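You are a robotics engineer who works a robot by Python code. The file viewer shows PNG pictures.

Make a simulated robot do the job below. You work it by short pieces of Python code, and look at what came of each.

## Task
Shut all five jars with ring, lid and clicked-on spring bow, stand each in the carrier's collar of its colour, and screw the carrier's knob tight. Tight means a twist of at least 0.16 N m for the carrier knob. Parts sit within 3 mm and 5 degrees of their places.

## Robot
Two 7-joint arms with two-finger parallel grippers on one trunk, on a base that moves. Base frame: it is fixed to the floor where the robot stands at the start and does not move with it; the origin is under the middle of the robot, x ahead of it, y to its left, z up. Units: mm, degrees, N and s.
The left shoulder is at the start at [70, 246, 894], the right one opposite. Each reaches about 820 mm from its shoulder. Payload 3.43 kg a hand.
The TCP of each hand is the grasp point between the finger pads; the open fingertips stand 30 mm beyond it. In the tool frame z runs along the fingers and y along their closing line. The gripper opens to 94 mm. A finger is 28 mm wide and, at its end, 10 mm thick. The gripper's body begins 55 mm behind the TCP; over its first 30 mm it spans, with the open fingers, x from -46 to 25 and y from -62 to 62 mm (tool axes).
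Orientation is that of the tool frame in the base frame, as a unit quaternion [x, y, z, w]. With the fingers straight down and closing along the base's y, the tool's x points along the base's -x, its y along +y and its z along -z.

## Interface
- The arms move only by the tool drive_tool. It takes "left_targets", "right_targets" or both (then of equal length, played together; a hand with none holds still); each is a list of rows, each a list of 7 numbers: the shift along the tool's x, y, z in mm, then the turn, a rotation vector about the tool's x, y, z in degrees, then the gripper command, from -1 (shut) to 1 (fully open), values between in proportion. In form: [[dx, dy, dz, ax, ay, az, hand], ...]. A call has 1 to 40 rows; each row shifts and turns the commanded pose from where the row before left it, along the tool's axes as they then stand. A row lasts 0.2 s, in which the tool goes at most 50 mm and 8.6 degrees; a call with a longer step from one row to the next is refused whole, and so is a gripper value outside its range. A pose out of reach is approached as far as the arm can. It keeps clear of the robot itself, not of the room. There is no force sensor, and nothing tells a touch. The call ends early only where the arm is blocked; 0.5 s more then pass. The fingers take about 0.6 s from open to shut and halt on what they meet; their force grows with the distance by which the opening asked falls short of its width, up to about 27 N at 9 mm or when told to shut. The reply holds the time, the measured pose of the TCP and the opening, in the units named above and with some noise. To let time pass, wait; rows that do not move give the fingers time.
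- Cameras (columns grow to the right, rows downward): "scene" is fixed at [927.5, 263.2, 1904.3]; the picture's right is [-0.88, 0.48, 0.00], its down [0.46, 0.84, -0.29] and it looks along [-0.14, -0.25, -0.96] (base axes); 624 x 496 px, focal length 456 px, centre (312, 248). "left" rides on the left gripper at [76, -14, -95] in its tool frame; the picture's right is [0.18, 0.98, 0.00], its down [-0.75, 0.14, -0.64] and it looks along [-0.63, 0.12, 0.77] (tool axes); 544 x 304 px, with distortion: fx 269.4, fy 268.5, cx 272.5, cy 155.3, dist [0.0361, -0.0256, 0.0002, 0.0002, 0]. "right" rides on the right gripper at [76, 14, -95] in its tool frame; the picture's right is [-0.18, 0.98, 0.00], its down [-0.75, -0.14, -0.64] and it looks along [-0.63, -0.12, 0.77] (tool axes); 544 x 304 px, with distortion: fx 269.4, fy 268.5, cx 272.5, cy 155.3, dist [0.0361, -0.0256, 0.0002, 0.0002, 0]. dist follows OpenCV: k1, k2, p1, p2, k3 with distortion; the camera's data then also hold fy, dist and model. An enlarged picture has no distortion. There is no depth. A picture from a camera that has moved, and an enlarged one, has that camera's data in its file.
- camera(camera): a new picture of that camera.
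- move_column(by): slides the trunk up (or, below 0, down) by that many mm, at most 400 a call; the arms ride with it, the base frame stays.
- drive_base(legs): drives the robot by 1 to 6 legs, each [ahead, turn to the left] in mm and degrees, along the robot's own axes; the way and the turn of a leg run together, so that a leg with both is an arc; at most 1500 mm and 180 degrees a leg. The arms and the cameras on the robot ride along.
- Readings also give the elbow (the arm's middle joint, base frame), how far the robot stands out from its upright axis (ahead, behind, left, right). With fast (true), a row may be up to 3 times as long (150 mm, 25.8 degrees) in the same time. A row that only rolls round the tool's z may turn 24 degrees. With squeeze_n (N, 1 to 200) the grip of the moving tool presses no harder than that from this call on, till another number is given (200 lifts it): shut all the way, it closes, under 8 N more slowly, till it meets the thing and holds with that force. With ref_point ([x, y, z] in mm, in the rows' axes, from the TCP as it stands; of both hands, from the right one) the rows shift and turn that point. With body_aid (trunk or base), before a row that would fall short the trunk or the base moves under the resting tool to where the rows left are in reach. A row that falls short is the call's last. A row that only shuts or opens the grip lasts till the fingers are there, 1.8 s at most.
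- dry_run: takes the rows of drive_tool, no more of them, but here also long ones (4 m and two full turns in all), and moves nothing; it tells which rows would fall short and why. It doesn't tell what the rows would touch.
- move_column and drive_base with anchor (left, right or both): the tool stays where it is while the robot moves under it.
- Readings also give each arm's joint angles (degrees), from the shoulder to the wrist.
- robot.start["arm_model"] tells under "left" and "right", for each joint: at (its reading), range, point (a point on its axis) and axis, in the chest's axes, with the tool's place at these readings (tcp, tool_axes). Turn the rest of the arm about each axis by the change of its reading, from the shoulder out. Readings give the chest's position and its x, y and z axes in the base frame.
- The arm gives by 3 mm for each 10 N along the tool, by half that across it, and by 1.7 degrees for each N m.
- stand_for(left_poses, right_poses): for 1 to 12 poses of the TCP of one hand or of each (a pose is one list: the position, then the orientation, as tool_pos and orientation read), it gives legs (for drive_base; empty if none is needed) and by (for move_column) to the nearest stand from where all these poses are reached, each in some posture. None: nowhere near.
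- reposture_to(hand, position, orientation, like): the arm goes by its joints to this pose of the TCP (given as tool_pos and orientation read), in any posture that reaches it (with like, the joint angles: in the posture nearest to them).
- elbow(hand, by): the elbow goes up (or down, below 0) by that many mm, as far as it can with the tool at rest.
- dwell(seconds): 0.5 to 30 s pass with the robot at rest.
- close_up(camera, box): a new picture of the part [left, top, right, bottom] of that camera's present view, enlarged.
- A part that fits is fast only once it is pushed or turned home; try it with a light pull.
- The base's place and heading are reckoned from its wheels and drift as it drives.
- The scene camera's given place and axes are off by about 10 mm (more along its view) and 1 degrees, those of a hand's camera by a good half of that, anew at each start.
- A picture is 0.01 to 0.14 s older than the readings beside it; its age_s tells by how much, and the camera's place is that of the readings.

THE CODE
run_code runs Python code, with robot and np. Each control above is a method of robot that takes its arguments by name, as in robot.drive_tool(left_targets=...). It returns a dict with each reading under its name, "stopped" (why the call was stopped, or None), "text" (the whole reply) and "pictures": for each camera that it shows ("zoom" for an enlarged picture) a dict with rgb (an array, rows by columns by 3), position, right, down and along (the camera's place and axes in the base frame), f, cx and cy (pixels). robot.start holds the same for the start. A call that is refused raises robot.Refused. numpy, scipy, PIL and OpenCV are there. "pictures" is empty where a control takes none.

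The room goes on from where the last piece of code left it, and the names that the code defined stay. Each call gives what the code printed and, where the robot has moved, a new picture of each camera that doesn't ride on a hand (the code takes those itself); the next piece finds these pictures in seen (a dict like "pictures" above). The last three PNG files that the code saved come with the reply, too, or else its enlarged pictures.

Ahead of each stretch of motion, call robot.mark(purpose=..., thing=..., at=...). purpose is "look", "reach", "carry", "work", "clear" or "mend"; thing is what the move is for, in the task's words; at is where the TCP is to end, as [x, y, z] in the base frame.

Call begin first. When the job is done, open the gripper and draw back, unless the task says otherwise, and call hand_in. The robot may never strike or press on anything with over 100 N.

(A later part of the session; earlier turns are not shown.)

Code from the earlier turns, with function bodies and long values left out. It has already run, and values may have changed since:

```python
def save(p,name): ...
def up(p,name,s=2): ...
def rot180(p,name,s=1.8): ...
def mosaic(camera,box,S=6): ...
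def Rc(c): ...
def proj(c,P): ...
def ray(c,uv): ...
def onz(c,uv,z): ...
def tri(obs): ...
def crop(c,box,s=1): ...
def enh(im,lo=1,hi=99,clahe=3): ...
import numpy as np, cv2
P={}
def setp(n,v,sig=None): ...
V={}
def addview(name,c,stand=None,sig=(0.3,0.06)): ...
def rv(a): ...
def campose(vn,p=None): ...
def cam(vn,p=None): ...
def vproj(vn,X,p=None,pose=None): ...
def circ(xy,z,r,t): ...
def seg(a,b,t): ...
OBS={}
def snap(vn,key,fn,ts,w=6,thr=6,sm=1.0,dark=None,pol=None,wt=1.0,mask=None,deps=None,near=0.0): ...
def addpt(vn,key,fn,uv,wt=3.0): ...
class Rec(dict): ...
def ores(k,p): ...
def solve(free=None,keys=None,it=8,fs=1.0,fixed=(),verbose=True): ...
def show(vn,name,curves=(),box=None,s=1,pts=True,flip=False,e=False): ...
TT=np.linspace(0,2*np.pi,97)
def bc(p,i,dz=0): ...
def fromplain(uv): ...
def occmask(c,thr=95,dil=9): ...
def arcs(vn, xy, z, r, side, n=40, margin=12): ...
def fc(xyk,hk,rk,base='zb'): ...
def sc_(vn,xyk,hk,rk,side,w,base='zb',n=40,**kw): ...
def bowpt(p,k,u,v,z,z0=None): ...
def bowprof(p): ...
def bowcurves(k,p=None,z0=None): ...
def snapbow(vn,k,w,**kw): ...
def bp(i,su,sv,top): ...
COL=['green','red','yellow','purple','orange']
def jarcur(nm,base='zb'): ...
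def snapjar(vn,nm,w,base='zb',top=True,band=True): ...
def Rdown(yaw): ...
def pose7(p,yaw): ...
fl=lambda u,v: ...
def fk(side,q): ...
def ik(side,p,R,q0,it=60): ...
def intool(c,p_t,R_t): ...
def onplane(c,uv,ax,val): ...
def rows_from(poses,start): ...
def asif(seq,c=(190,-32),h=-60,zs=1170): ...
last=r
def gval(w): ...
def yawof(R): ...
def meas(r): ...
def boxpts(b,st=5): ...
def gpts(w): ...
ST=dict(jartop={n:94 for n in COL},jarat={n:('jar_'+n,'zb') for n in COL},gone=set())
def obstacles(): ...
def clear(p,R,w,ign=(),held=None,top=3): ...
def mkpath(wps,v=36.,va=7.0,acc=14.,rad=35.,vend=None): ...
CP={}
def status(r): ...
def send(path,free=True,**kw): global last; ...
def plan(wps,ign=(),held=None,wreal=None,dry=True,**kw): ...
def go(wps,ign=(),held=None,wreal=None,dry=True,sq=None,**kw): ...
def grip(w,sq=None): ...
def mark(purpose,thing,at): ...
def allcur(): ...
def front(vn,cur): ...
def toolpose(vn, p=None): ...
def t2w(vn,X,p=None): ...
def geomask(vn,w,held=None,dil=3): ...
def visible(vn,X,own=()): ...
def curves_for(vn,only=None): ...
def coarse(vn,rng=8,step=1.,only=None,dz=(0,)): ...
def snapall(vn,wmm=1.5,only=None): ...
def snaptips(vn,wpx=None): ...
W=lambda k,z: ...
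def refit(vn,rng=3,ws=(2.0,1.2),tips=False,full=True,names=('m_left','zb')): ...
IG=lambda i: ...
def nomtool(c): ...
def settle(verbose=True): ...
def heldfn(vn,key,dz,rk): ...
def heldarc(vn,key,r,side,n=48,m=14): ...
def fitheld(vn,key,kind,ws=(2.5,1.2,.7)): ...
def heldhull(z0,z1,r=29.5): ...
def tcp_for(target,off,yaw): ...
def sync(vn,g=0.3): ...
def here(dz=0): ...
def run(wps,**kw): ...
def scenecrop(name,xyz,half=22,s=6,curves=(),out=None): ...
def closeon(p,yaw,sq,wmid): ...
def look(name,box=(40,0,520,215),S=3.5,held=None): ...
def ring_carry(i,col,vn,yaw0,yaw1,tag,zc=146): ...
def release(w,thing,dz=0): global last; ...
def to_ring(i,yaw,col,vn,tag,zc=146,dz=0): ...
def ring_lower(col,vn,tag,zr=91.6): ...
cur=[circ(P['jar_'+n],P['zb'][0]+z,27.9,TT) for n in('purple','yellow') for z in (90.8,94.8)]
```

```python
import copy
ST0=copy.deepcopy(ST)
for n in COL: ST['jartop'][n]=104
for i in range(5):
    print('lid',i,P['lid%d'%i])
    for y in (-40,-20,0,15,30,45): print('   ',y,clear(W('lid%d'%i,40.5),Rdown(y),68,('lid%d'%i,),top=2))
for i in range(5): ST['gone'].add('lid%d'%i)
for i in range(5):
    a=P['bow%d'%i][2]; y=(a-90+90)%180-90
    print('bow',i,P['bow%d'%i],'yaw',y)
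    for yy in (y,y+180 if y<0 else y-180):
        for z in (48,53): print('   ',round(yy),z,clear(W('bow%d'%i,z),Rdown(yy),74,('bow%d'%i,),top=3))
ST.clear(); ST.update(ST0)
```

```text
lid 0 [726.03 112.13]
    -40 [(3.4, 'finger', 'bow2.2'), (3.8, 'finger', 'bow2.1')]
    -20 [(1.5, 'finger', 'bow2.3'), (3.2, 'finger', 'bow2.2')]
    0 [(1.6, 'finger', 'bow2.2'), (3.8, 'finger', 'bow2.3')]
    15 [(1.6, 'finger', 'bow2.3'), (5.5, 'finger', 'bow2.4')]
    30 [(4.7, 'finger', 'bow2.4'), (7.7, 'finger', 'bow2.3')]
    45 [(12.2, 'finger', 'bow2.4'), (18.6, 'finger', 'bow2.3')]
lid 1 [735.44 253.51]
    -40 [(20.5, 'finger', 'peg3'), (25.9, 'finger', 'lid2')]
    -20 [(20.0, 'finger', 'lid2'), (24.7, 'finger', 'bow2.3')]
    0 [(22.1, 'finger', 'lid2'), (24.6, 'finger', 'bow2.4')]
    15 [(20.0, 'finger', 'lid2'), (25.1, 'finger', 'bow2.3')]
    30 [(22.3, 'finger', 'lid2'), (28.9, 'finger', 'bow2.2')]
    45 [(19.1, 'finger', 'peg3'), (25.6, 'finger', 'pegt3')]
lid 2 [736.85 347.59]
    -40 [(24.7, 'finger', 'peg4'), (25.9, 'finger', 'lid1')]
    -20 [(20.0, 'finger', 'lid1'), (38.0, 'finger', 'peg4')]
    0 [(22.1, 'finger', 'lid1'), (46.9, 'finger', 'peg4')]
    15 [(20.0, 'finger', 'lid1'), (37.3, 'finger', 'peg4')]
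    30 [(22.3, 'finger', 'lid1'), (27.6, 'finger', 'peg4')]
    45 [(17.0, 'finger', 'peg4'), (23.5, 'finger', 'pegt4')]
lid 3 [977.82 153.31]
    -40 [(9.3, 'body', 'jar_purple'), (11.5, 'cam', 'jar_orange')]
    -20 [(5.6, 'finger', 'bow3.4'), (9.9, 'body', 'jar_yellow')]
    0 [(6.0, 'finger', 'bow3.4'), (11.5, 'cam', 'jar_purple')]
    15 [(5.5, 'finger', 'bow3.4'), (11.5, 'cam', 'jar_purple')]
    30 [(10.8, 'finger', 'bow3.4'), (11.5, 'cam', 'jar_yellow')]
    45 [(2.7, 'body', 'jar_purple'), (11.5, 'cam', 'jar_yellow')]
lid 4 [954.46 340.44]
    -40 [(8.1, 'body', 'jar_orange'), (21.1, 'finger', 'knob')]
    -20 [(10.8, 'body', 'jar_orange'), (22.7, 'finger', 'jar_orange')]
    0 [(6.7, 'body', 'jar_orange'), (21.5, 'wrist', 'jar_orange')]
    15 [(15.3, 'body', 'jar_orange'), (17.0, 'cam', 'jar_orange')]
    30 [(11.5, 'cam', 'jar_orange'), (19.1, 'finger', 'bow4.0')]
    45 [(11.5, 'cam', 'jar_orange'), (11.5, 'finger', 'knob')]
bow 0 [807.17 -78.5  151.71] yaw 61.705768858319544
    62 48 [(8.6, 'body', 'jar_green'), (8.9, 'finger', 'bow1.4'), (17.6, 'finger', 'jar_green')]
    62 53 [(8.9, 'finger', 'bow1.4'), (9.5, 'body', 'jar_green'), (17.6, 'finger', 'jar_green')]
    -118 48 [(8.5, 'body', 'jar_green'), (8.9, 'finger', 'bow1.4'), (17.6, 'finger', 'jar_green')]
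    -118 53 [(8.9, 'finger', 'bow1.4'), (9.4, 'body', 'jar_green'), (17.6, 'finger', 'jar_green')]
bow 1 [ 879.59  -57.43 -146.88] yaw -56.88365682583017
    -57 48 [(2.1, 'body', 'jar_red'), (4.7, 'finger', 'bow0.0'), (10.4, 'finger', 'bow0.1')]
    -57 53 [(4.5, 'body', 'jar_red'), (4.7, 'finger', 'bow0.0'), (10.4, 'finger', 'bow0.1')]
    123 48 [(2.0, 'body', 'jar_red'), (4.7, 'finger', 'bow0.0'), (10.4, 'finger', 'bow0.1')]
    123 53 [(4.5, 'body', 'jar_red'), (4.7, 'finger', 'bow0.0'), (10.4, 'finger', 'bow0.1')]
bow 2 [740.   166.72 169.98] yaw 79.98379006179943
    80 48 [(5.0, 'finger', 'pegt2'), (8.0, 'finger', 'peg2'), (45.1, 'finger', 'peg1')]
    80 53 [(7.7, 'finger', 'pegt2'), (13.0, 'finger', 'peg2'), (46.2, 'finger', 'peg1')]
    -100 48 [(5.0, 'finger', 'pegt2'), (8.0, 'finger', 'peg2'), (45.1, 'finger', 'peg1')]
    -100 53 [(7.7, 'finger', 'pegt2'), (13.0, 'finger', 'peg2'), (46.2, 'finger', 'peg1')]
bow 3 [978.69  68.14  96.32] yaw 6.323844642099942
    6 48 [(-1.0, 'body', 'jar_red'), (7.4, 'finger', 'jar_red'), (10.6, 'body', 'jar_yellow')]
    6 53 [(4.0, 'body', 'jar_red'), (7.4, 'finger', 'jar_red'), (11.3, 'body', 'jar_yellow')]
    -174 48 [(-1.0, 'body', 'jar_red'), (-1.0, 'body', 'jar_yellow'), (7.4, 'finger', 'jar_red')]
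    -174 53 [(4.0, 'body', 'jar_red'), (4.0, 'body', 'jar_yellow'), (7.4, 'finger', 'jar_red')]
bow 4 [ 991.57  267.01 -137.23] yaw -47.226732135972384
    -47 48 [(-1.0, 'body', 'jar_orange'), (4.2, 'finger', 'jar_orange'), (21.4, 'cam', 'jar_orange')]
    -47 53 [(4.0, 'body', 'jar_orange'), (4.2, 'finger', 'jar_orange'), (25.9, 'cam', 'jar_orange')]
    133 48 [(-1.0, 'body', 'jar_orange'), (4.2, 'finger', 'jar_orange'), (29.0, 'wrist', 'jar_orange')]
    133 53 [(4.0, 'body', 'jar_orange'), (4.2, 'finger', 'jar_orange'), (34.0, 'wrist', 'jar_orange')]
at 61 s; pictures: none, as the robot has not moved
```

```python
def to_lid(i,yaw,col,vn,tag,zc=146,dz=0,thing='ring',w0=68):
    sync(vn); ST['ringed'].add(col); y0=CP['yaw']
    CP['w']=w0; wps=[(np.r_[CP['p'][:2],P['zb'][0]+zc],y0,w0),(W('lid%d'%i,zc),yaw,68),(W('lid%d'%i,40.5),yaw,68)]
    path,ok=plan(wps,ign=('lid%d'%i,'jar_'+col),rad=30); assert ok
    release(w0,thing,dz); mark('reach','lid',W('lid%d'%i,40.5)); send(path)
    look(tag); refit(tag); R,t=toolpose(tag); d=t-W('lid%d'%i,0); print('tool - lid',d)
    show(tag,'c.png',front(tag,allcur()),flip=True,s=.6)
    return d
d=to_lid(4,22,'orange','E3','F1',dz=1.3)
```

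```text
rows 10 min clear (19.8, 'finger', 'bow4.0', 9) every row is in reach
t 64.9 pos [955.4 341.4 894.5] yaw 22.37 err [ 0.94  0.96 -1.3 ] [ 0.25 -0.07  0.37] w 67.6 q [146, 74, -88, 46, 57, -77, 0] chz 1160.2  
F1 coarse [-0.5  1.5  0. ] n 82 med 0.24 p90 1.36 v [ 0.22 -1.29  0.6  -0.02  0.02 -0.  ] [('m_left', array([ 1.04, -1.89, -7.92, -0.17, -0.28, -0.17])), ('zb', array([855.38]))]
tool - lid [-0.23  0.99 38.59]
at 65 s; pictures: scene, c.png
```

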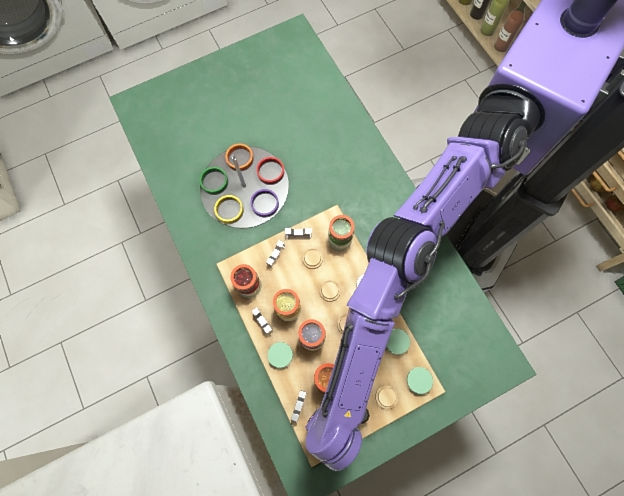

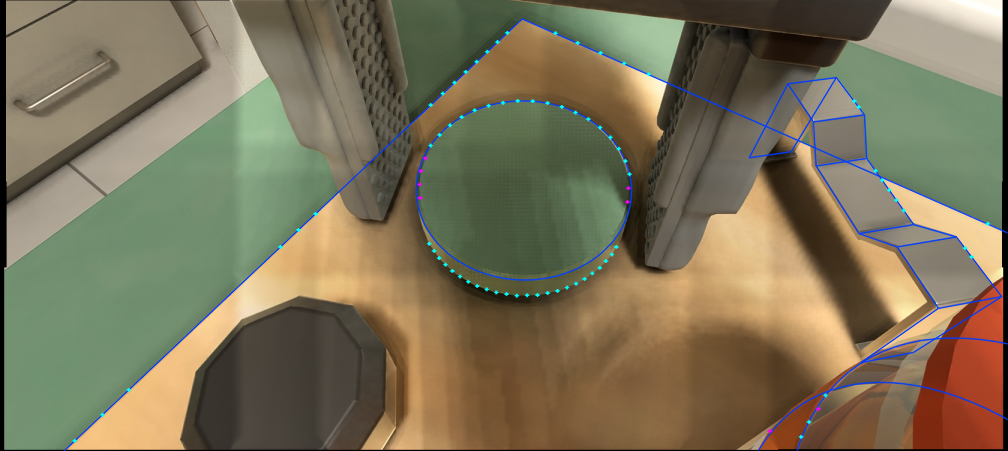

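```python
def onjar(key,col,h,rk,dz=0):
    k,b=ST['jarat'][col]
    def fn(p,t):
        q=p[key]; return circ([0,0],dz,p[rk][0],t)@rv([q[3],q[4],0]).T+np.r_[p[k],p[b][0]+h]+q[:3]
    return fn
def fitring(col,views,masks={}):
    key='ro_'+col; setp(key,np.zeros(5),[2,2,2,4,4]); ks=set(); k0=ST['jarat'][col][0]
    for w in (2.0,1.2,.8):
        for vn in views:
            sc=V[vn]['f']/np.linalg.norm(campose(vn)[1]-W(k0,95))
            for j,(rk,dz,side) in enumerate([('r_ring',0,'far'),('ri_ring',0,'near'),('r_ring',-4,'near')]):
                ts=arcs(vn,P[k0],0,P[rk][0],side,48)
                if len(ts)==0: continue
                fn=onjar(key,col,94.8,rk,dz); ts=ts[visible(vn,fn(P,ts),('jar_'+col,))]
                if len(ts)>1 and snap(vn,('ro',col,j),fn,ts,w=max(2,w*sc),near=.5,thr=8): ks.add((vn,('ro',col,j)))
        ks={k for k in ks if k in OBS}; SD=solve(free=[key],keys=list(ks),fs=1,verbose=False)
    rr=np.concatenate([ores(k,P) for k in ks]); print(key,P[key],'sd',SD[key],'n',len(rr),'med %.2f'%np.median(abs(rr)))
    for k in ks: OBS.pop(k)
scenecrop('Sp',W('jar_purple',92)); scenecrop('Sy',W('jar_yellow',92)); scenecrop('Sr',W('jar_red',92))
fitring('purple',['Sp','E2','E3']); fitring('yellow',['Sy','D2','D3']); fitring('red',['Sr','C2','C3'])
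def lid_carry(i,col,vn,yaw0,yaw1,tag,zc=160):
    sync(vn); closeon(W('lid%d'%i,40.5),yaw0,22,62)
    assert 52<last['left_grip_width']<56.5
    ST['gone'].add('lid%d'%i)
    mark('carry','lid',W('jar_'+col,125))
    run([(W('lid%d'%i,zc),yaw0,0),(W('jar_'+col,zc),yaw1,0),(W('jar_'+col,146),yaw1,0)],ign=('lid%d'%i,),held=(28,40.5),wreal=54,rad=25)
    look(tag,held=heldhull(21,31)); refit(tag,names=('m_left','zb','jar_'+col))
    k='h'+tag; setp(k,[0,0,22,0,0],[3,1,3,3,3]); cur=fitheld(tag,k,'lid')
    d=t2w(tag,P[k][:3]+[0,0,8.6])-W('jar_'+col,0); print('lid underside centre - jar',d)
    show(tag,'b.png',front(tag,allcur())+cur+[circ(P['jar_'+col],P['zb'][0]+94.8,27.9,TT)],flip=True,s=.8)
    return np.linalg.norm(d[:2])<3 and np.abs(P[k][3:]).max()<2
ok=lid_carry(4,'orange','F1',22,22,'F2'); fitring('orange',['F2','F1'])
```

```text
ro_purple [ 0.64 -1.04  0.1  -0.18 -0.03] sd [0.07 0.04 0.23 0.34 0.54] n 120 med 0.35
ro_yellow [-0.09  0.19 -0.14 -0.14 -0.09] sd [0.05 0.04 0.09 0.12 0.11] n 216 med 0.26
ro_red [-0.42 -0.22 -0.27  0.01  0.16] sd [0.07 0.07 0.11 0.17 0.21] n 157 med 0.17
t 65.8 pos [955.8 339.4 896.1] yaw 22.37 err [ 1.45 -1.25  0.22] [ 0.25 -0.07  0.37] w 55.2 q [146, 73, -88, 46, 57, -77, 0] chz 1160.2  
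rows 10 min clear (11.5, 'held', 'jar_orange', 9) every row is in reach
t 68.3 pos [ 910.9  247.5 1003.2] yaw 21.79 err [ 0.87 -0.56  1.82] [-0.2  -0.16 -0.21] w 54.9 q [142, 42, -90, 82, 65, -76, -7] chz 1160.8  
F2 coarse [ 0.5 -1.   0. ] n 127 med 0.24 p90 1.08 v [-0.57  0.86  0.82 -0.02  0.08 -0.06] [('m_left', array([ 1.05, -1.89, -7.73, -0.16, -0.28, -0.16])), ('zb', array([855.22])), ('jar_orange', array([910.17, 248.01]))]
hF2 [-0.47  0.09 22.48 -0.29  0.36] sd [0.16 0.08 0.35 0.38 0.48] n 41 med 0.35
lid underside centre - jar [  0.92   0.3  115.86]
ro_orange [ 0.26  0.27 -0.31  0.43 -1.26] sd [0.08 0.06 0.17 0.64 1.5 ] n 30 med 0.34
at 68 s; pictures: scene, b.png
```

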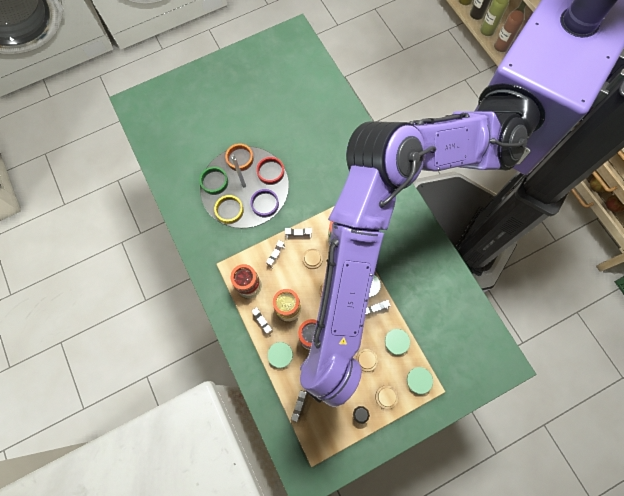

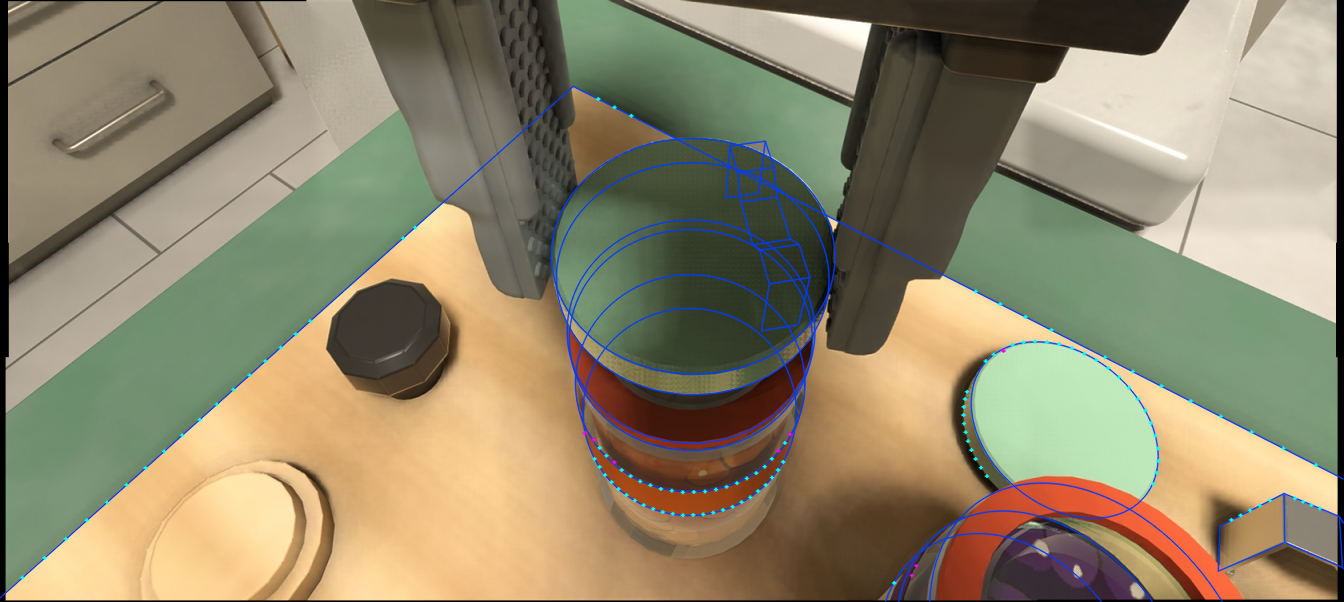

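```python
def lid_meas(col,vn,tag,out='a.png'):
    look(tag,held=heldhull(19,31)); refit(tag,full=False,names=())
    k='h'+tag; setp(k,P['h'+vn],[3,1,3,3,3]); cur=fitheld(tag,k,'lid')
    d=t2w(tag,P[k][:3]+[0,0,8.6])-W('jar_'+col,0); print('lid underside centre - jar',d,' tool z - cmd z %.2f'%(toolpose(tag)[1][2]-CP['p'][2]))
    show(tag,out,[circ(P['jar_'+col],P['zb'][0]+z,r_,TT[:]) for z,r_ in[(48.6,29)]],box=(600,150,1100,680),s=1.6,flip=True,e=True,pts=False)
    return d
def lid_lower(col,vn,tag,zr=94.0):
    sync(vn); off=P['h'+vn][:3]+[0,0,8.6]; yaw=CP['yaw']
    p=tcp_for(W('jar_'+col,zr),off,yaw)
    run([(p+[0,0,15],yaw,0),(p,yaw,0)],ign=('jar_'+col,),held=(28,40),wreal=54,v=8,va=2,acc=6)
    return lid_meas(col,vn,tag)
d=lid_lower('orange','F2','F3')
```

```text
rows 5 min clear (26.0, 'finger', 'jar_purple', 4) every row is in reach
t 69.8 pos [910.6 246.1 982.7] yaw 21.68 err [ 0.83 -1.66  2.4 ] [-0.09 -0.13 -0.29] w 54.9 q [141, 43, -88, 82, 65, -73, -8] chz 1160.8  
F3 coarse [-1.   0.5  0. ] n 130 med 0.34 p90 1.44 v [ 1.11 -0.14 -0.52 -0.09 -0.04  0.02] []
hF3 [-0.3  -0.01 22.09 -0.12  0.74] sd [0.16 0.09 0.35 0.4  0.47] n 41 med 0.43
lid underside centre - jar [-0.29 -0.96 95.32]  tool z - cmd z 0.93
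at 70 s; pictures: scene, a.png
```

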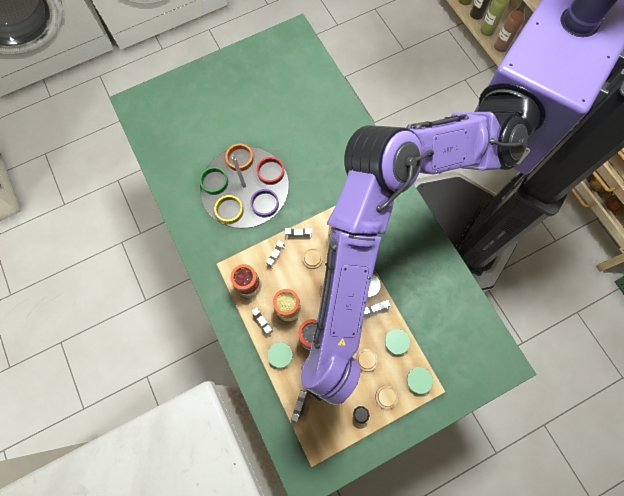

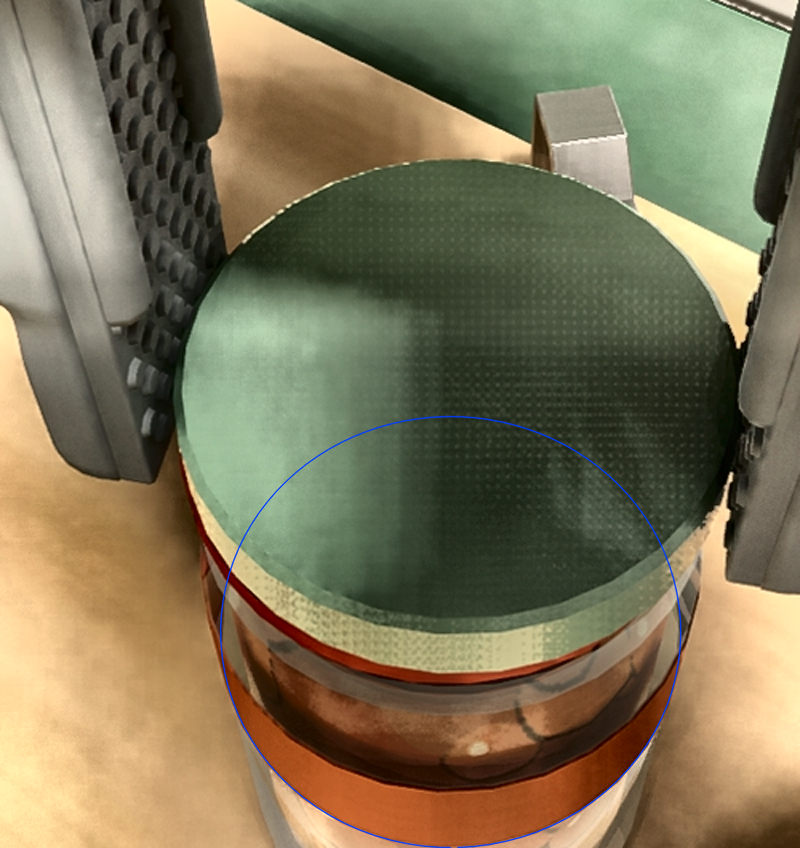

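```python
sync('F3'); yaw=CP['yaw']; p0=here()+[0.3,0.9,0]
mark('work','lid',p0+[0,0,-1])
send([(p0+[0,0,-0.6],yaw,0),(p0+[0,0,-3.5],yaw,0),(p0+[0,0,-6.5],yaw,0),(p0+[0,0,-6.5],yaw,0)])
d=lid_meas('orange','F3','F4','a.png')
send([(p0+[0,0,-1.5],yaw,0),(p0+[0,0,3.0],yaw,0)])
d=lid_meas('orange','F3','F5','b.png')
```

```text
t 70.6 pos [910.3 246.6 982.3] yaw 21.79 err [ 0.41 -1.31  7.57] [ 0.38 -0.16 -0.14] w 54.9 q [140, 43, -88, 82, 64, -73, -8] chz 1161.3  
F4 coarse [1. 1. 0.] n 125 med 0.46 p90 1.43 v [-0.46 -0.77 -0.39 -0.01  0.05  0.05] []
hF4 [-0.34  0.05 22.17 -0.05  0.72] sd [0.16 0.08 0.34 0.37 0.46] n 41 med 0.32
lid underside centre - jar [-0.48 -0.67 94.72]  tool z - cmd z 5.98
t 72.1 pos [910.9 247.3 983.5] yaw 21.90 err [ 1.01 -0.61 -0.73] [-0.22 -0.04 -0.03] w 54.9 q [141, 43, -88, 82, 64, -74, -8] chz 1160.8  
F5 coarse [1.5 0.  0. ] n 131 med 0.28 p90 1.30 v [-1.    0.2  -0.54 -0.08  0.07 -0.04] []
hF5 [-0.43  0.1  22.41  0.13  0.31] sd [0.15 0.08 0.34 0.38 0.46] n 41 med 0.33
lid underside centre - jar [ 0.72 -0.1  96.55]  tool z - cmd z -1.45
at 72 s; pictures: scene, a.png, b.png
```

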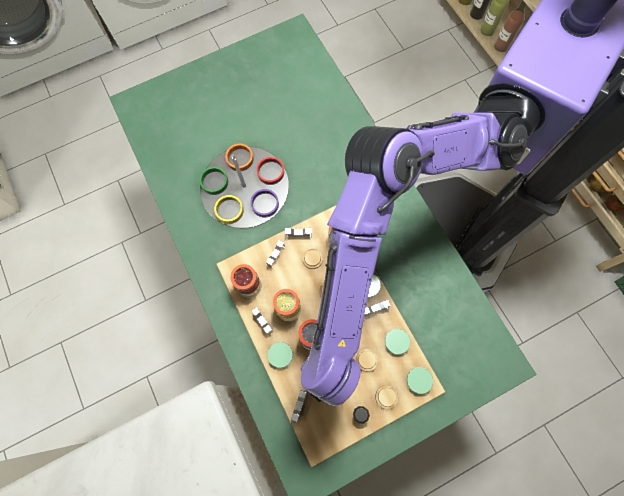

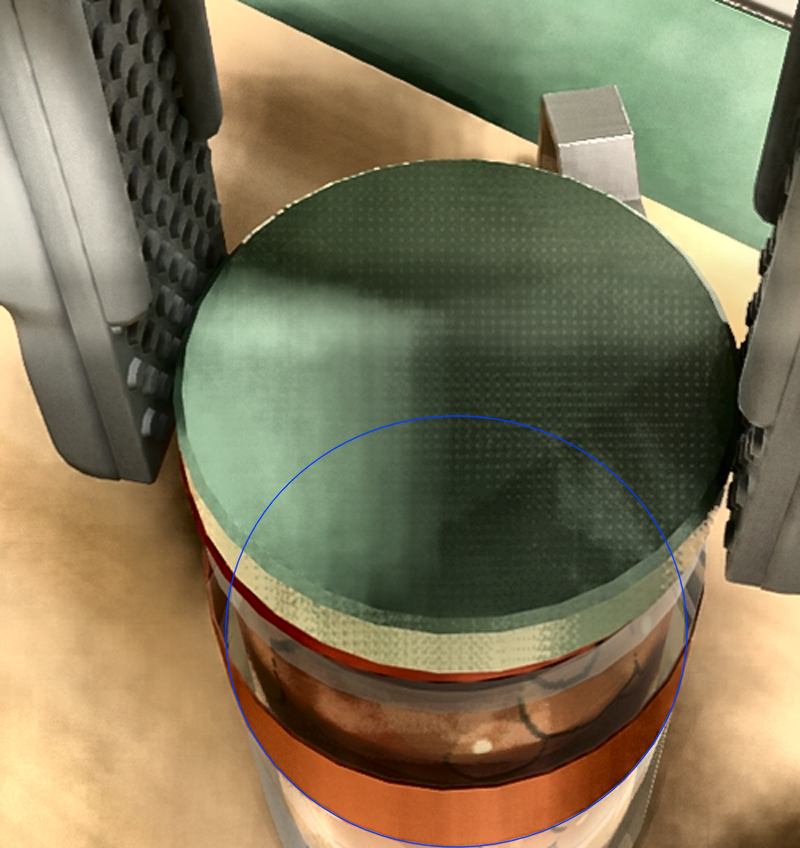

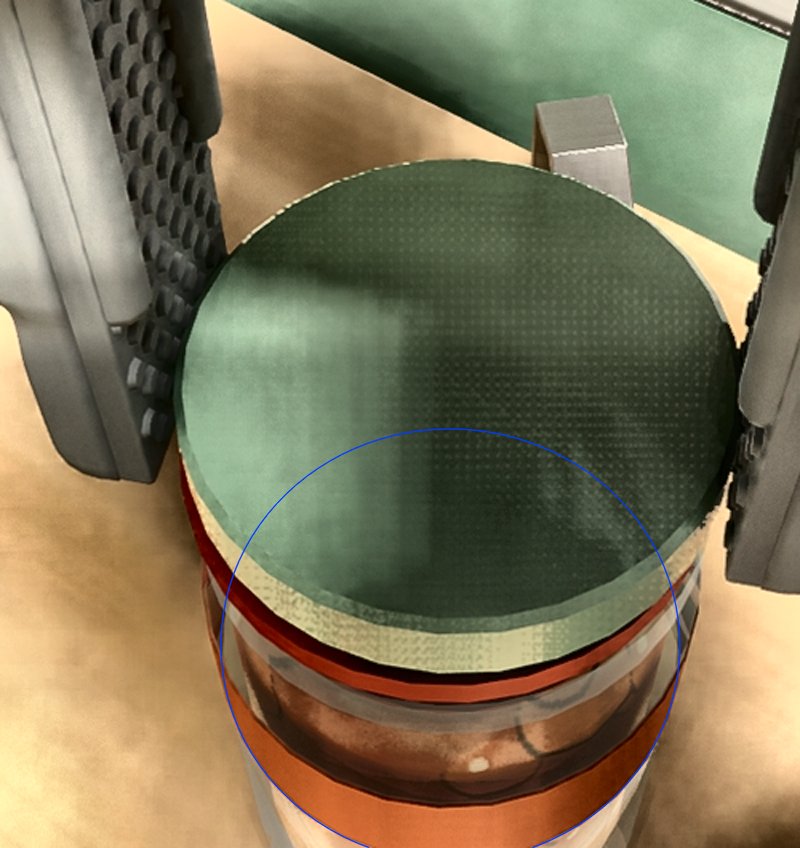

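```python
sync('F5'); yaw=CP['yaw']; p0=here()+[-0.3,0,0]
mark('carry','lid',p0+[0,0,-2])
send([(p0+[0,0,-3],yaw,0),(p0+[0,0,-5.0],yaw,0)])
d=lid_meas('orange','F5','F6','a.png')
```

```text
t 72.7 pos [910.8 246.8 982.6] yaw 21.79 err [ 0.57 -1.02  4.83] [ 0.27 -0.18 -0.13] w 54.9 q [141, 43, -88, 82, 64, -73, -8] chz 1161.5  
F6 coarse [-1.  -0.5  0. ] n 129 med 0.36 p90 1.63 v [ 1.39  0.82 -0.17 -0.09  0.04 -0.04] []
hF6 [-0.35  0.03 22.19 -0.03  0.63] sd [0.16 0.08 0.34 0.39 0.46] n 41 med 0.36
lid underside centre - jar [ 0.15 -0.67 95.07]  tool z - cmd z 3.30
at 73 s; pictures: scene, a.png
```

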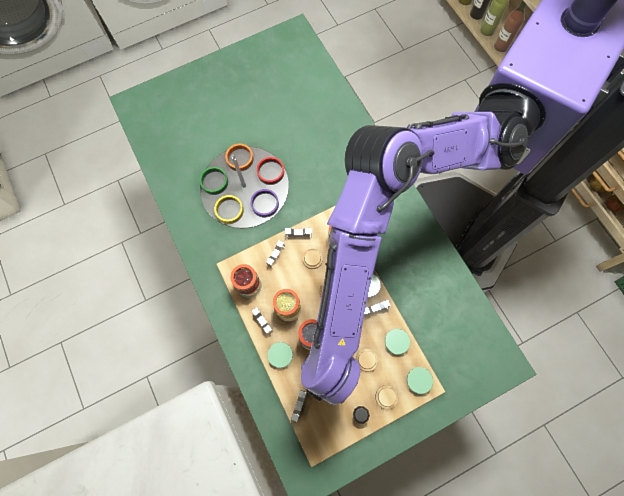

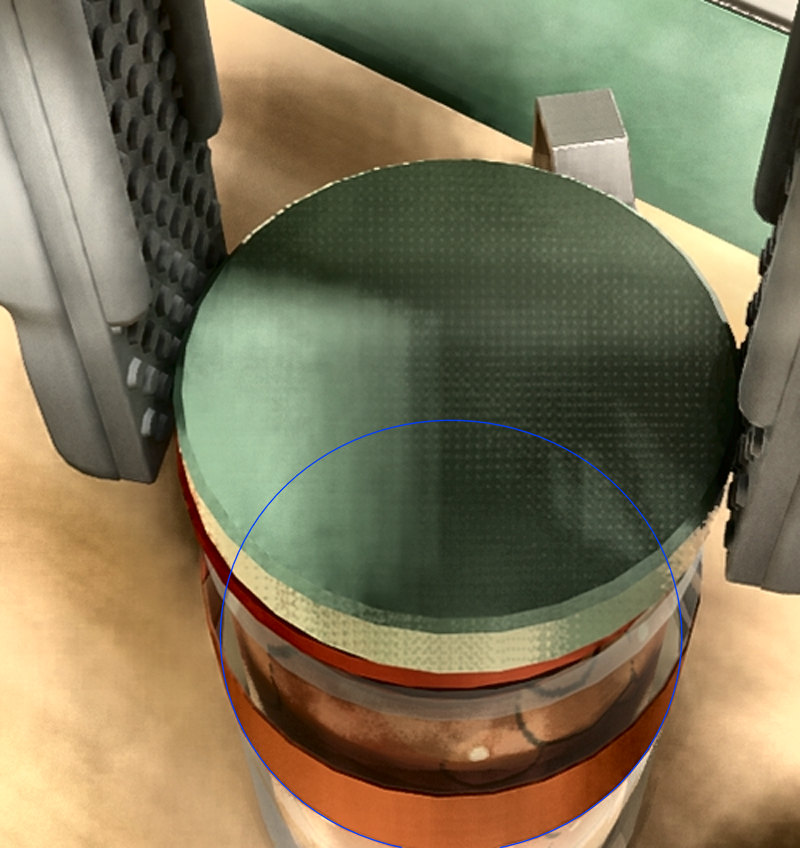

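```python
def release(w,thing,dz=0):
    global last
    rows=[[0,0,0,0,0,0,gval(w)]]
    if abs(dz)>0.3:
        rows=[[0,0,dz,0,0,0,-1]]+([[0,0,0,0,0,0,-1]] if dz>0 else [])+rows; CP['p']=CP['p']+CP['R'][:,2]*dz
    mark('clear',thing,here(25)); 
    last=robot.drive_tool(left_targets=rows); CP['w']=w
def to_lid(i,yaw,col,tag,zc=152,dz=0,w0=68):
    ST['jartop'][col]=104; y0=CP['yaw']
    CP['w']=w0; wps=[(np.r_[CP['p'][:2],P['zb'][0]+zc],y0,w0),(W('lid%d'%i,zc-10),yaw,68),(W('lid%d'%i,40.2),yaw,68)]
    path,ok=plan(wps,ign=('lid%d'%i,'jar_'+col),rad=40); assert ok
    c=min(clear(p,Rdown(y),w,('lid%d'%i,),top=1)[0] for p,y,w in path); print(c); assert c[0]>1.5
    release(w0,'lid',dz); mark('reach','lid',W('lid%d'%i,40.5)); send(path)
    look(tag); refit(tag); R,t=toolpose(tag); d=t-W('lid%d'%i,0); print('tool - lid',d)
    show(tag,'c.png',front(tag,allcur()),flip=True,s=.6)
    return d
d=to_lid(2,28,'orange','G1',dz=-2)
scenecrop('So',W('jar_orange',100),curves=[circ(P['jar_orange'],P['zb'][0]+102.5,27.9,TT)],out='b.png');
```

```text
rows 13 min clear (21.6, 'finger', 'jar_purple', 0) every row is in reach
(4.3, 'finger', 'jar_orange')
t 76.4 pos [738.1 344.7 897.3] yaw 27.91 err [ 1.3  -3.13  1.88] [ 0.19 -0.31 -0.09] w 68.0 q [153, 53, -105, 104, 73, -55, -44] chz 1160.5  
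G1 coarse [1.5 0.  0. ] n 84 med 0.14 p90 0.53 v [-0.9  -0.04 -0.85  0.02  0.04 -0.04] [('m_left', array([ 1.08, -1.84, -7.87, -0.15, -0.29, -0.16])), ('zb', array([855.53]))]
tool - lid [-0.11 -1.99 40.32]
at 76 s; pictures: scene, c.png, b.png
```

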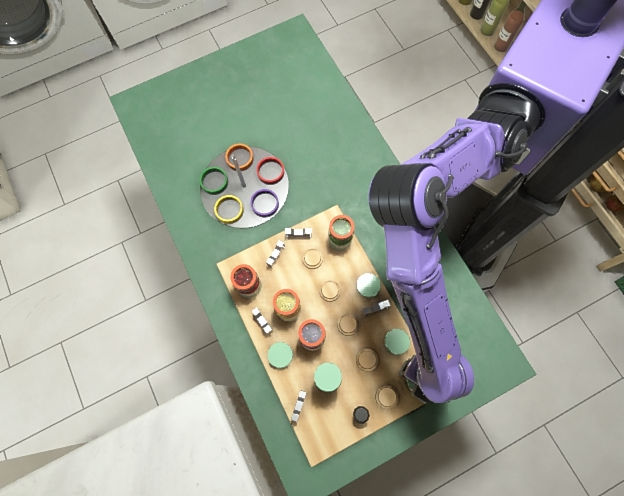

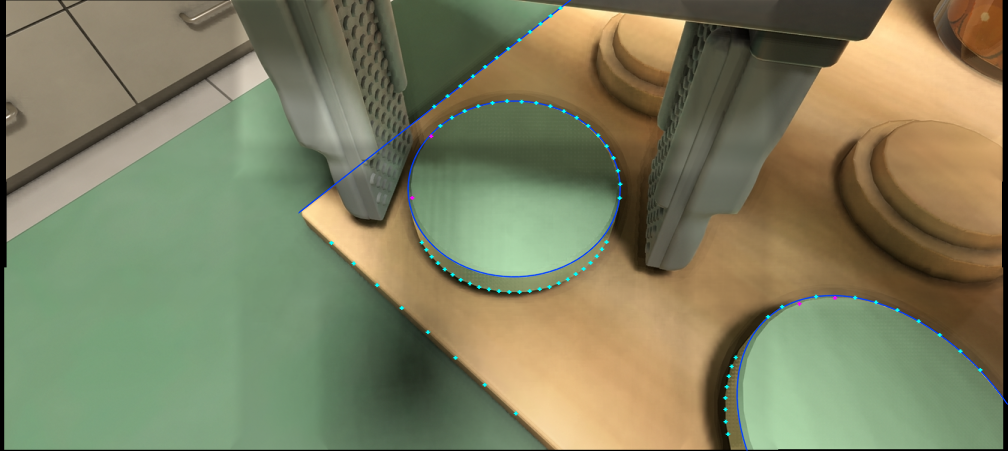

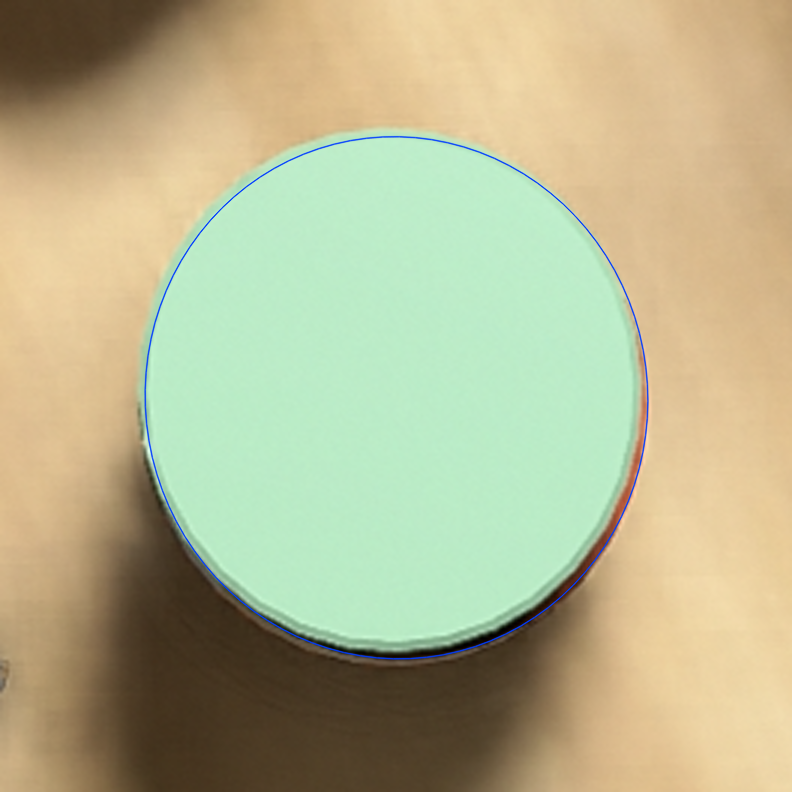

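```python
def lid_seat(col,vn,tag):
    sync(vn); k='h'+vn; d=t2w(vn,P[k][:3]+[0,0,8.6])-W('jar_'+col,0); yaw=CP['yaw']
    p=here()-[d[0],d[1],0]; dz=d[2]-94.8
    send([(p+[0,0,-dz*.4],yaw,0),(p+[0,0,-dz*.9],yaw,0),(p+[0,0,-dz-3.2],yaw,0)])
    return lid_meas(col,vn,tag)
if lid_carry(2,'purple','G1',28,18,'G2',zc=162):
    d=lid_lower('purple','G2','G3',zr=98)
    if np.linalg.norm(d[:2])<2 and d[2]<101: d=lid_seat('purple','G3','G4')
```

```text
t 77.3 pos [736.4 348.5 896.6] yaw 27.91 err [-0.35  0.77  0.57] [ 0.19 -0.31 -0.09] w 54.7 q [152, 53, -105, 104, 75, -56, -45] chz 1160.0  
rows 15 min clear (11.5, 'held', 'jar_purple', 14) every row is in reach
t 80.9 pos [ 898.   155.5 1002.6] yaw 18.06 err [2.3  0.83 1.07] [0.1  0.13 0.06] w 54.7 q [135, 27, -83, 95, 68, -73, -8] chz 1159.9  
G2 coarse [-1. -1.  0.] n 146 med 0.53 p90 2.22 v [ 0.71  0.91  0.42 -0.07 -0.04 -0.06] [('m_left', array([ 1.08, -1.85, -7.81, -0.15, -0.29, -0.16])), ('zb', array([855.47])), ('jar_purple', array([895.72, 154.61]))]
hG2 [-0.61  0.04 22.46 -0.35  0.77] sd [0.15 0.07 0.33 0.38 0.44] n 41 med 0.26
lid underside centre - jar [  1.24   2.16 115.64]
rows 4 min clear (20.1, 'finger', 'jar_yellow', 3) every row is in reach
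t 82.6 pos [894.2 153.7 983.6] yaw 18.06 err [-0.94 -0.68 -0.93] [0.11 0.02 0.03] w 54.7 q [134, 28, -81, 96, 68, -70, -9] chz 1159.9  
G3 coarse [ 0. -1.  0.] n 134 med 0.75 p90 2.44 v [-0.15  1.21  0.31 -0.12 -0.01 -0.02] []
hG3 [-0.63  0.03 22.49 -0.11  0.57] sd [0.15 0.07 0.34 0.39 0.45] n 41 med 0.28
lid underside centre - jar [-0.77  0.55 97.28]  tool z - cmd z -0.68
t 83.7 pos [895.7 151.6 982.5] yaw 18.06 err [ 0.51 -2.8   4.33] [-0.08 -0.24  0.02] w 54.7 q [134, 29, -80, 96, 68, -70, -10] chz 1160.6  
G4 coarse [1.5 0.  0. ] n 135 med 0.85 p90 2.61 v [-1.12  0.13  0.37 -0.1   0.1  -0.07] []
hG4 [-0.69  0.07 22.66  0.16  0.38] sd [0.16 0.08 0.35 0.37 0.46] n 41 med 0.30
lid underside centre - jar [-0.79 -0.59 94.81]  tool z - cmd z 3.37
at 84 s; pictures: scene, b.png, a.png
```

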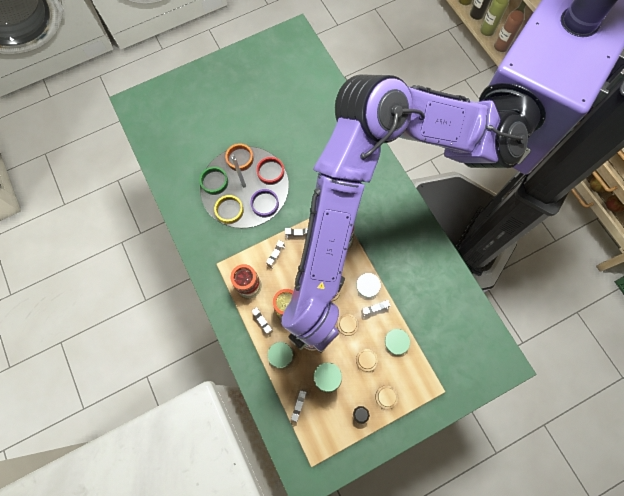

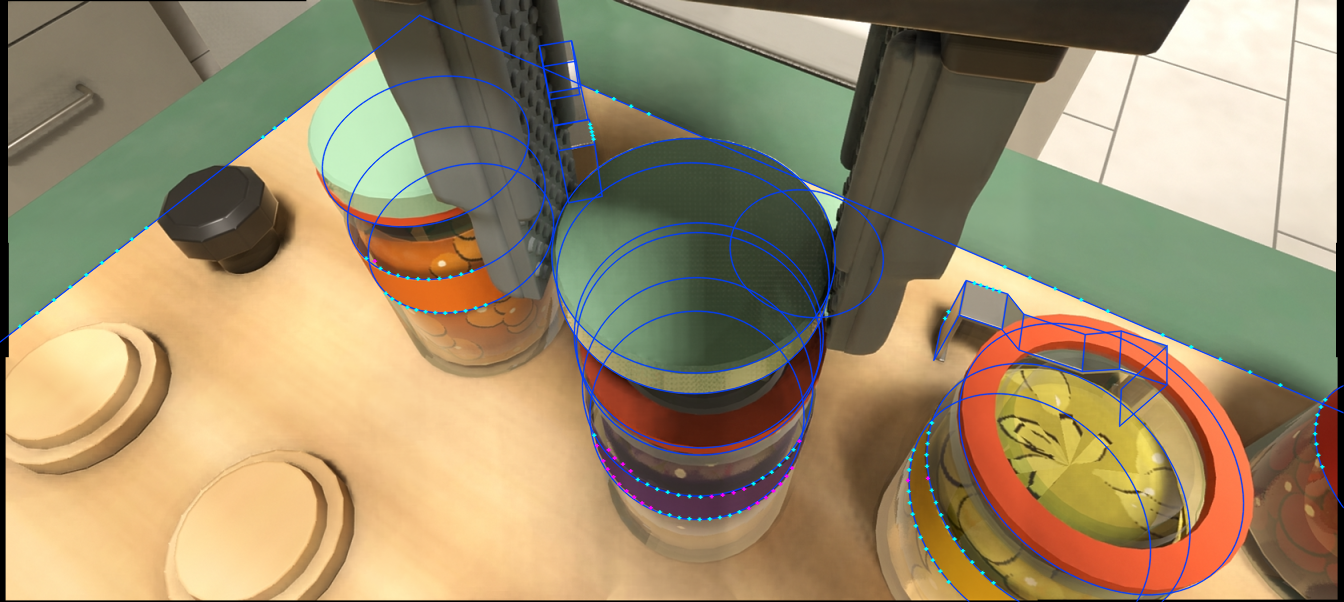

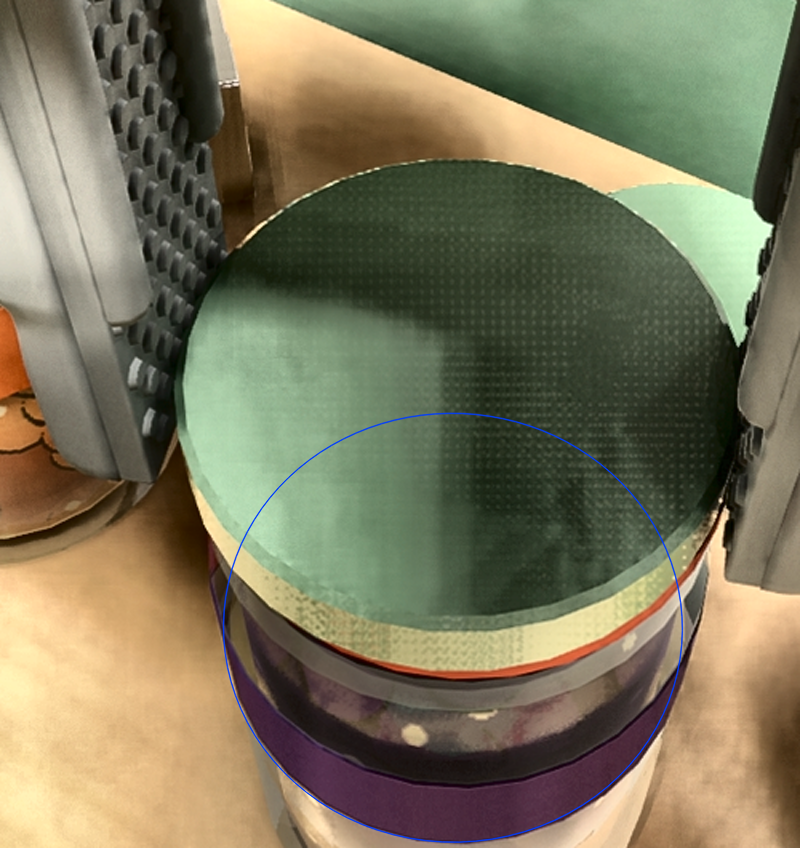

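```python
for n in ['r_fl','h_fl','r_band','h_bt','h_bb','h_ring','r_ring','ri_ring','h_ringb','r_lid','h_lid','r_lidb','h_lidb']: setp(n,P[n],.05)
def epoch(col,keep=(),sig=1.0):
    k0=ST['jarat'][col][0]
    for k in [k for k in OBS if isinstance(k[1],tuple) and k[1][0]==k0 and k[0] not in keep]: del OBS[k]
    setp(k0,P[k0],sig)
old={n:P['jar_'+n].copy() for n in COL}
epoch('purple',('E2','E3','F2','F3','F4','F5','F6','G2','G3','G4')); epoch('orange',('G2','G3','G4')); epoch('yellow',('D2','D3','G2','G3','G4')); epoch('red',('C2','C3','D2','D3','G2','G3','G4'))
SD=solve(fs=1,it=5)
for vn in('G2','G3','G4'): snapall(vn,1.2)
SD=solve(fs=1,it=5)
for n in COL: print(n,P['jar_'+n]-old[n])
print(t2w('G4',P['hG4'][:3]+[0,0,8.6])-W('jar_purple',0))
for k in OBS:
    if k[0]=='G4': r_=ores(k,P); print(k[1],len(r_),np.round(np.median(r_),2),np.round(np.median(abs(r_)),2))
```

```text
n 5986 med|r| 0.179 p90 0.855
n 5986 med|r| 0.179 p90 0.843
green [-0.03  0.03]
red [-0.11 -0.01]
yellow [0.06 0.15]
purple [ 0.15 -0.73]
orange [-0.13 -0.06]
[-0.77 -0.07 94.33]
('lid3', 'h_lid', 'r_lid', 'far') 2 -2.45 2.45
('bow3', 'side', 5, -1) 3 -0.05 0.05
('bow4', 'leg') 1 -0.07 0.07
('jar_yellow', 'h_bb', 'r_band', 'near') 17 -0.36 0.36
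('jar_yellow', 'h_bt', 'r_band', 'near') 24 0.16 0.25
('jar_purple', 'h_bb', 'r_band', 'near') 24 0.19 0.29
('jar_purple', 'h_bt', 'r_band', 'near') 24 -1.45 1.7
('jar_orange', 'h_bb', 'r_band', 'near') 12 0.0 0.35
('jar_orange', 'h_bt', 'r_band', 'near') 8 0.07 0.18
('bedge', 1) 8 -0.35 0.35
('bedge', 2) 12 0.11 0.11
at 84 s; pictures: none, as the robot has not moved
```

```python
src=open('lib4.py').read()
src=src[src.index('def curves_for'):src.index('def coarse')].replace("addc(own,k,'h_bt','r_band','near',b,wmax=3.)","addc(own,k,'h_bt','r_band','near',b,wmax=3.,wt=.35)")
exec(src)
epoch('purple'); 
d=to_lid(1,20,'purple','H1',dz=-2)
if np.linalg.norm(d[:2])<3.5 and abs(d[2]-40.5)<3 and lid_carry(1,'yellow','H1',20,4,'H2',zc=166):
    d=lid_lower('yellow','H2','H3',zr=98)
    if np.linalg.norm(d[:2])<2 and d[2]<101: d=lid_seat('yellow','H3','H4')
```

```text
rows 13 min clear (13.6, 'finger', 'jar_yellow', 0) every row is in reach
(3.8, 'finger', 'jar_purple')
t 87.5 pos [735.4 251.4 896.8] yaw 20.04 err [-0.03 -2.28  1.05] [-0.02  0.11  0.04] w 67.8 q [144, 40, -91, 119, 76, -49, -52] chz 1161.0  
H1 coarse [0.5 0.5 0. ] n 89 med 0.15 p90 0.59 v [-0.27 -0.42 -0.09 -0.04  0.02  0.05] [('m_left', array([ 1.18, -1.92, -8.04, -0.18, -0.32, -0.16])), ('zb', array([855.7]))]
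tool - lid [ 0.04 -0.93 40.33]
t 88.3 pos [735.4 254.3 896.7] yaw 20.04 err [-0.02  0.64  0.5 ] [ 0.49 -0.15  0.04] w 54.9 q [144, 40, -91, 119, 76, -48, -52] chz 1161.0  
rows 15 min clear (11.5, 'held', 'jar_yellow', 14) every row is in reach
t 91.8 pos [ 912.1   68.5 1000.4] yaw 4.24 err [-0.93 -1.43 -1.3 ] [ 0.35 -0.1   0.24] w 54.9 q [132, 19, -74, 95, 68, -73, -11] chz 1159.4  
H2 coarse [ 0.5 -1.5  0. ] n 214 med 0.26 p90 1.62 v [-0.93  1.22  0.61  0.05 -0.01  0.02] [('m_left', array([ 1.18, -1.93, -8.17, -0.19, -0.33, -0.16])), ('zb', array([855.77])), ('jar_yellow', array([912.93,  69.8 ]))]
hH2 [-1.17  0.11 23.32  0.18 -0.09] sd [0.16 0.08 0.36 0.39 0.48] n 41 med 0.37
lid underside centre - jar [  0.61   0.49 112.47]
rows 4 min clear (18.5, 'finger', 'jar_purple', 2) every row is in reach
t 92.9 pos [912.9  68.6 987.2] yaw 4.36 err [ 1.14 -1.01  1.51] [ 0.35 -0.1   0.28] w 54.9 q [131, 20, -73, 95, 68, -71, -12] chz 1159.4  
H3 coarse [ 0.5 -1.   0. ] n 204 med 0.27 p90 1.56 v [-0.69  0.79 -0.63  0.07 -0.07 -0.04] []
hH3 [-1.04  0.06 23.01  0.16  0.15] sd [0.16 0.07 0.36 0.43 0.47] n 41 med 0.30
lid underside centre - jar [ 0.36  0.86 99.07]  tool z - cmd z 0.76
t 93.9 pos [912.1  68.1 982. ] yaw 4.24 err [ 0.19 -1.39  3.02] [ 0.35 -0.22  0.1 ] w 54.9 q [130, 20, -73, 95, 70, -71, -12] chz 1160.9  
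H4 coarse [ 0.  -0.5  0. ] n 194 med 0.29 p90 2.06 v [ 0.1   0.09 -0.01  0.06 -0.01  0.02] []
hH4 [-1.29  0.21 23.56  0.26 -0.33] sd [0.16 0.08 0.36 0.4  0.5 ] n 40 med 0.32
lid underside centre - jar [-0.21 -0.65 93.04]  tool z - cmd z 1.99
at 94 s; pictures: scene, c.png, b.png, a.png
```

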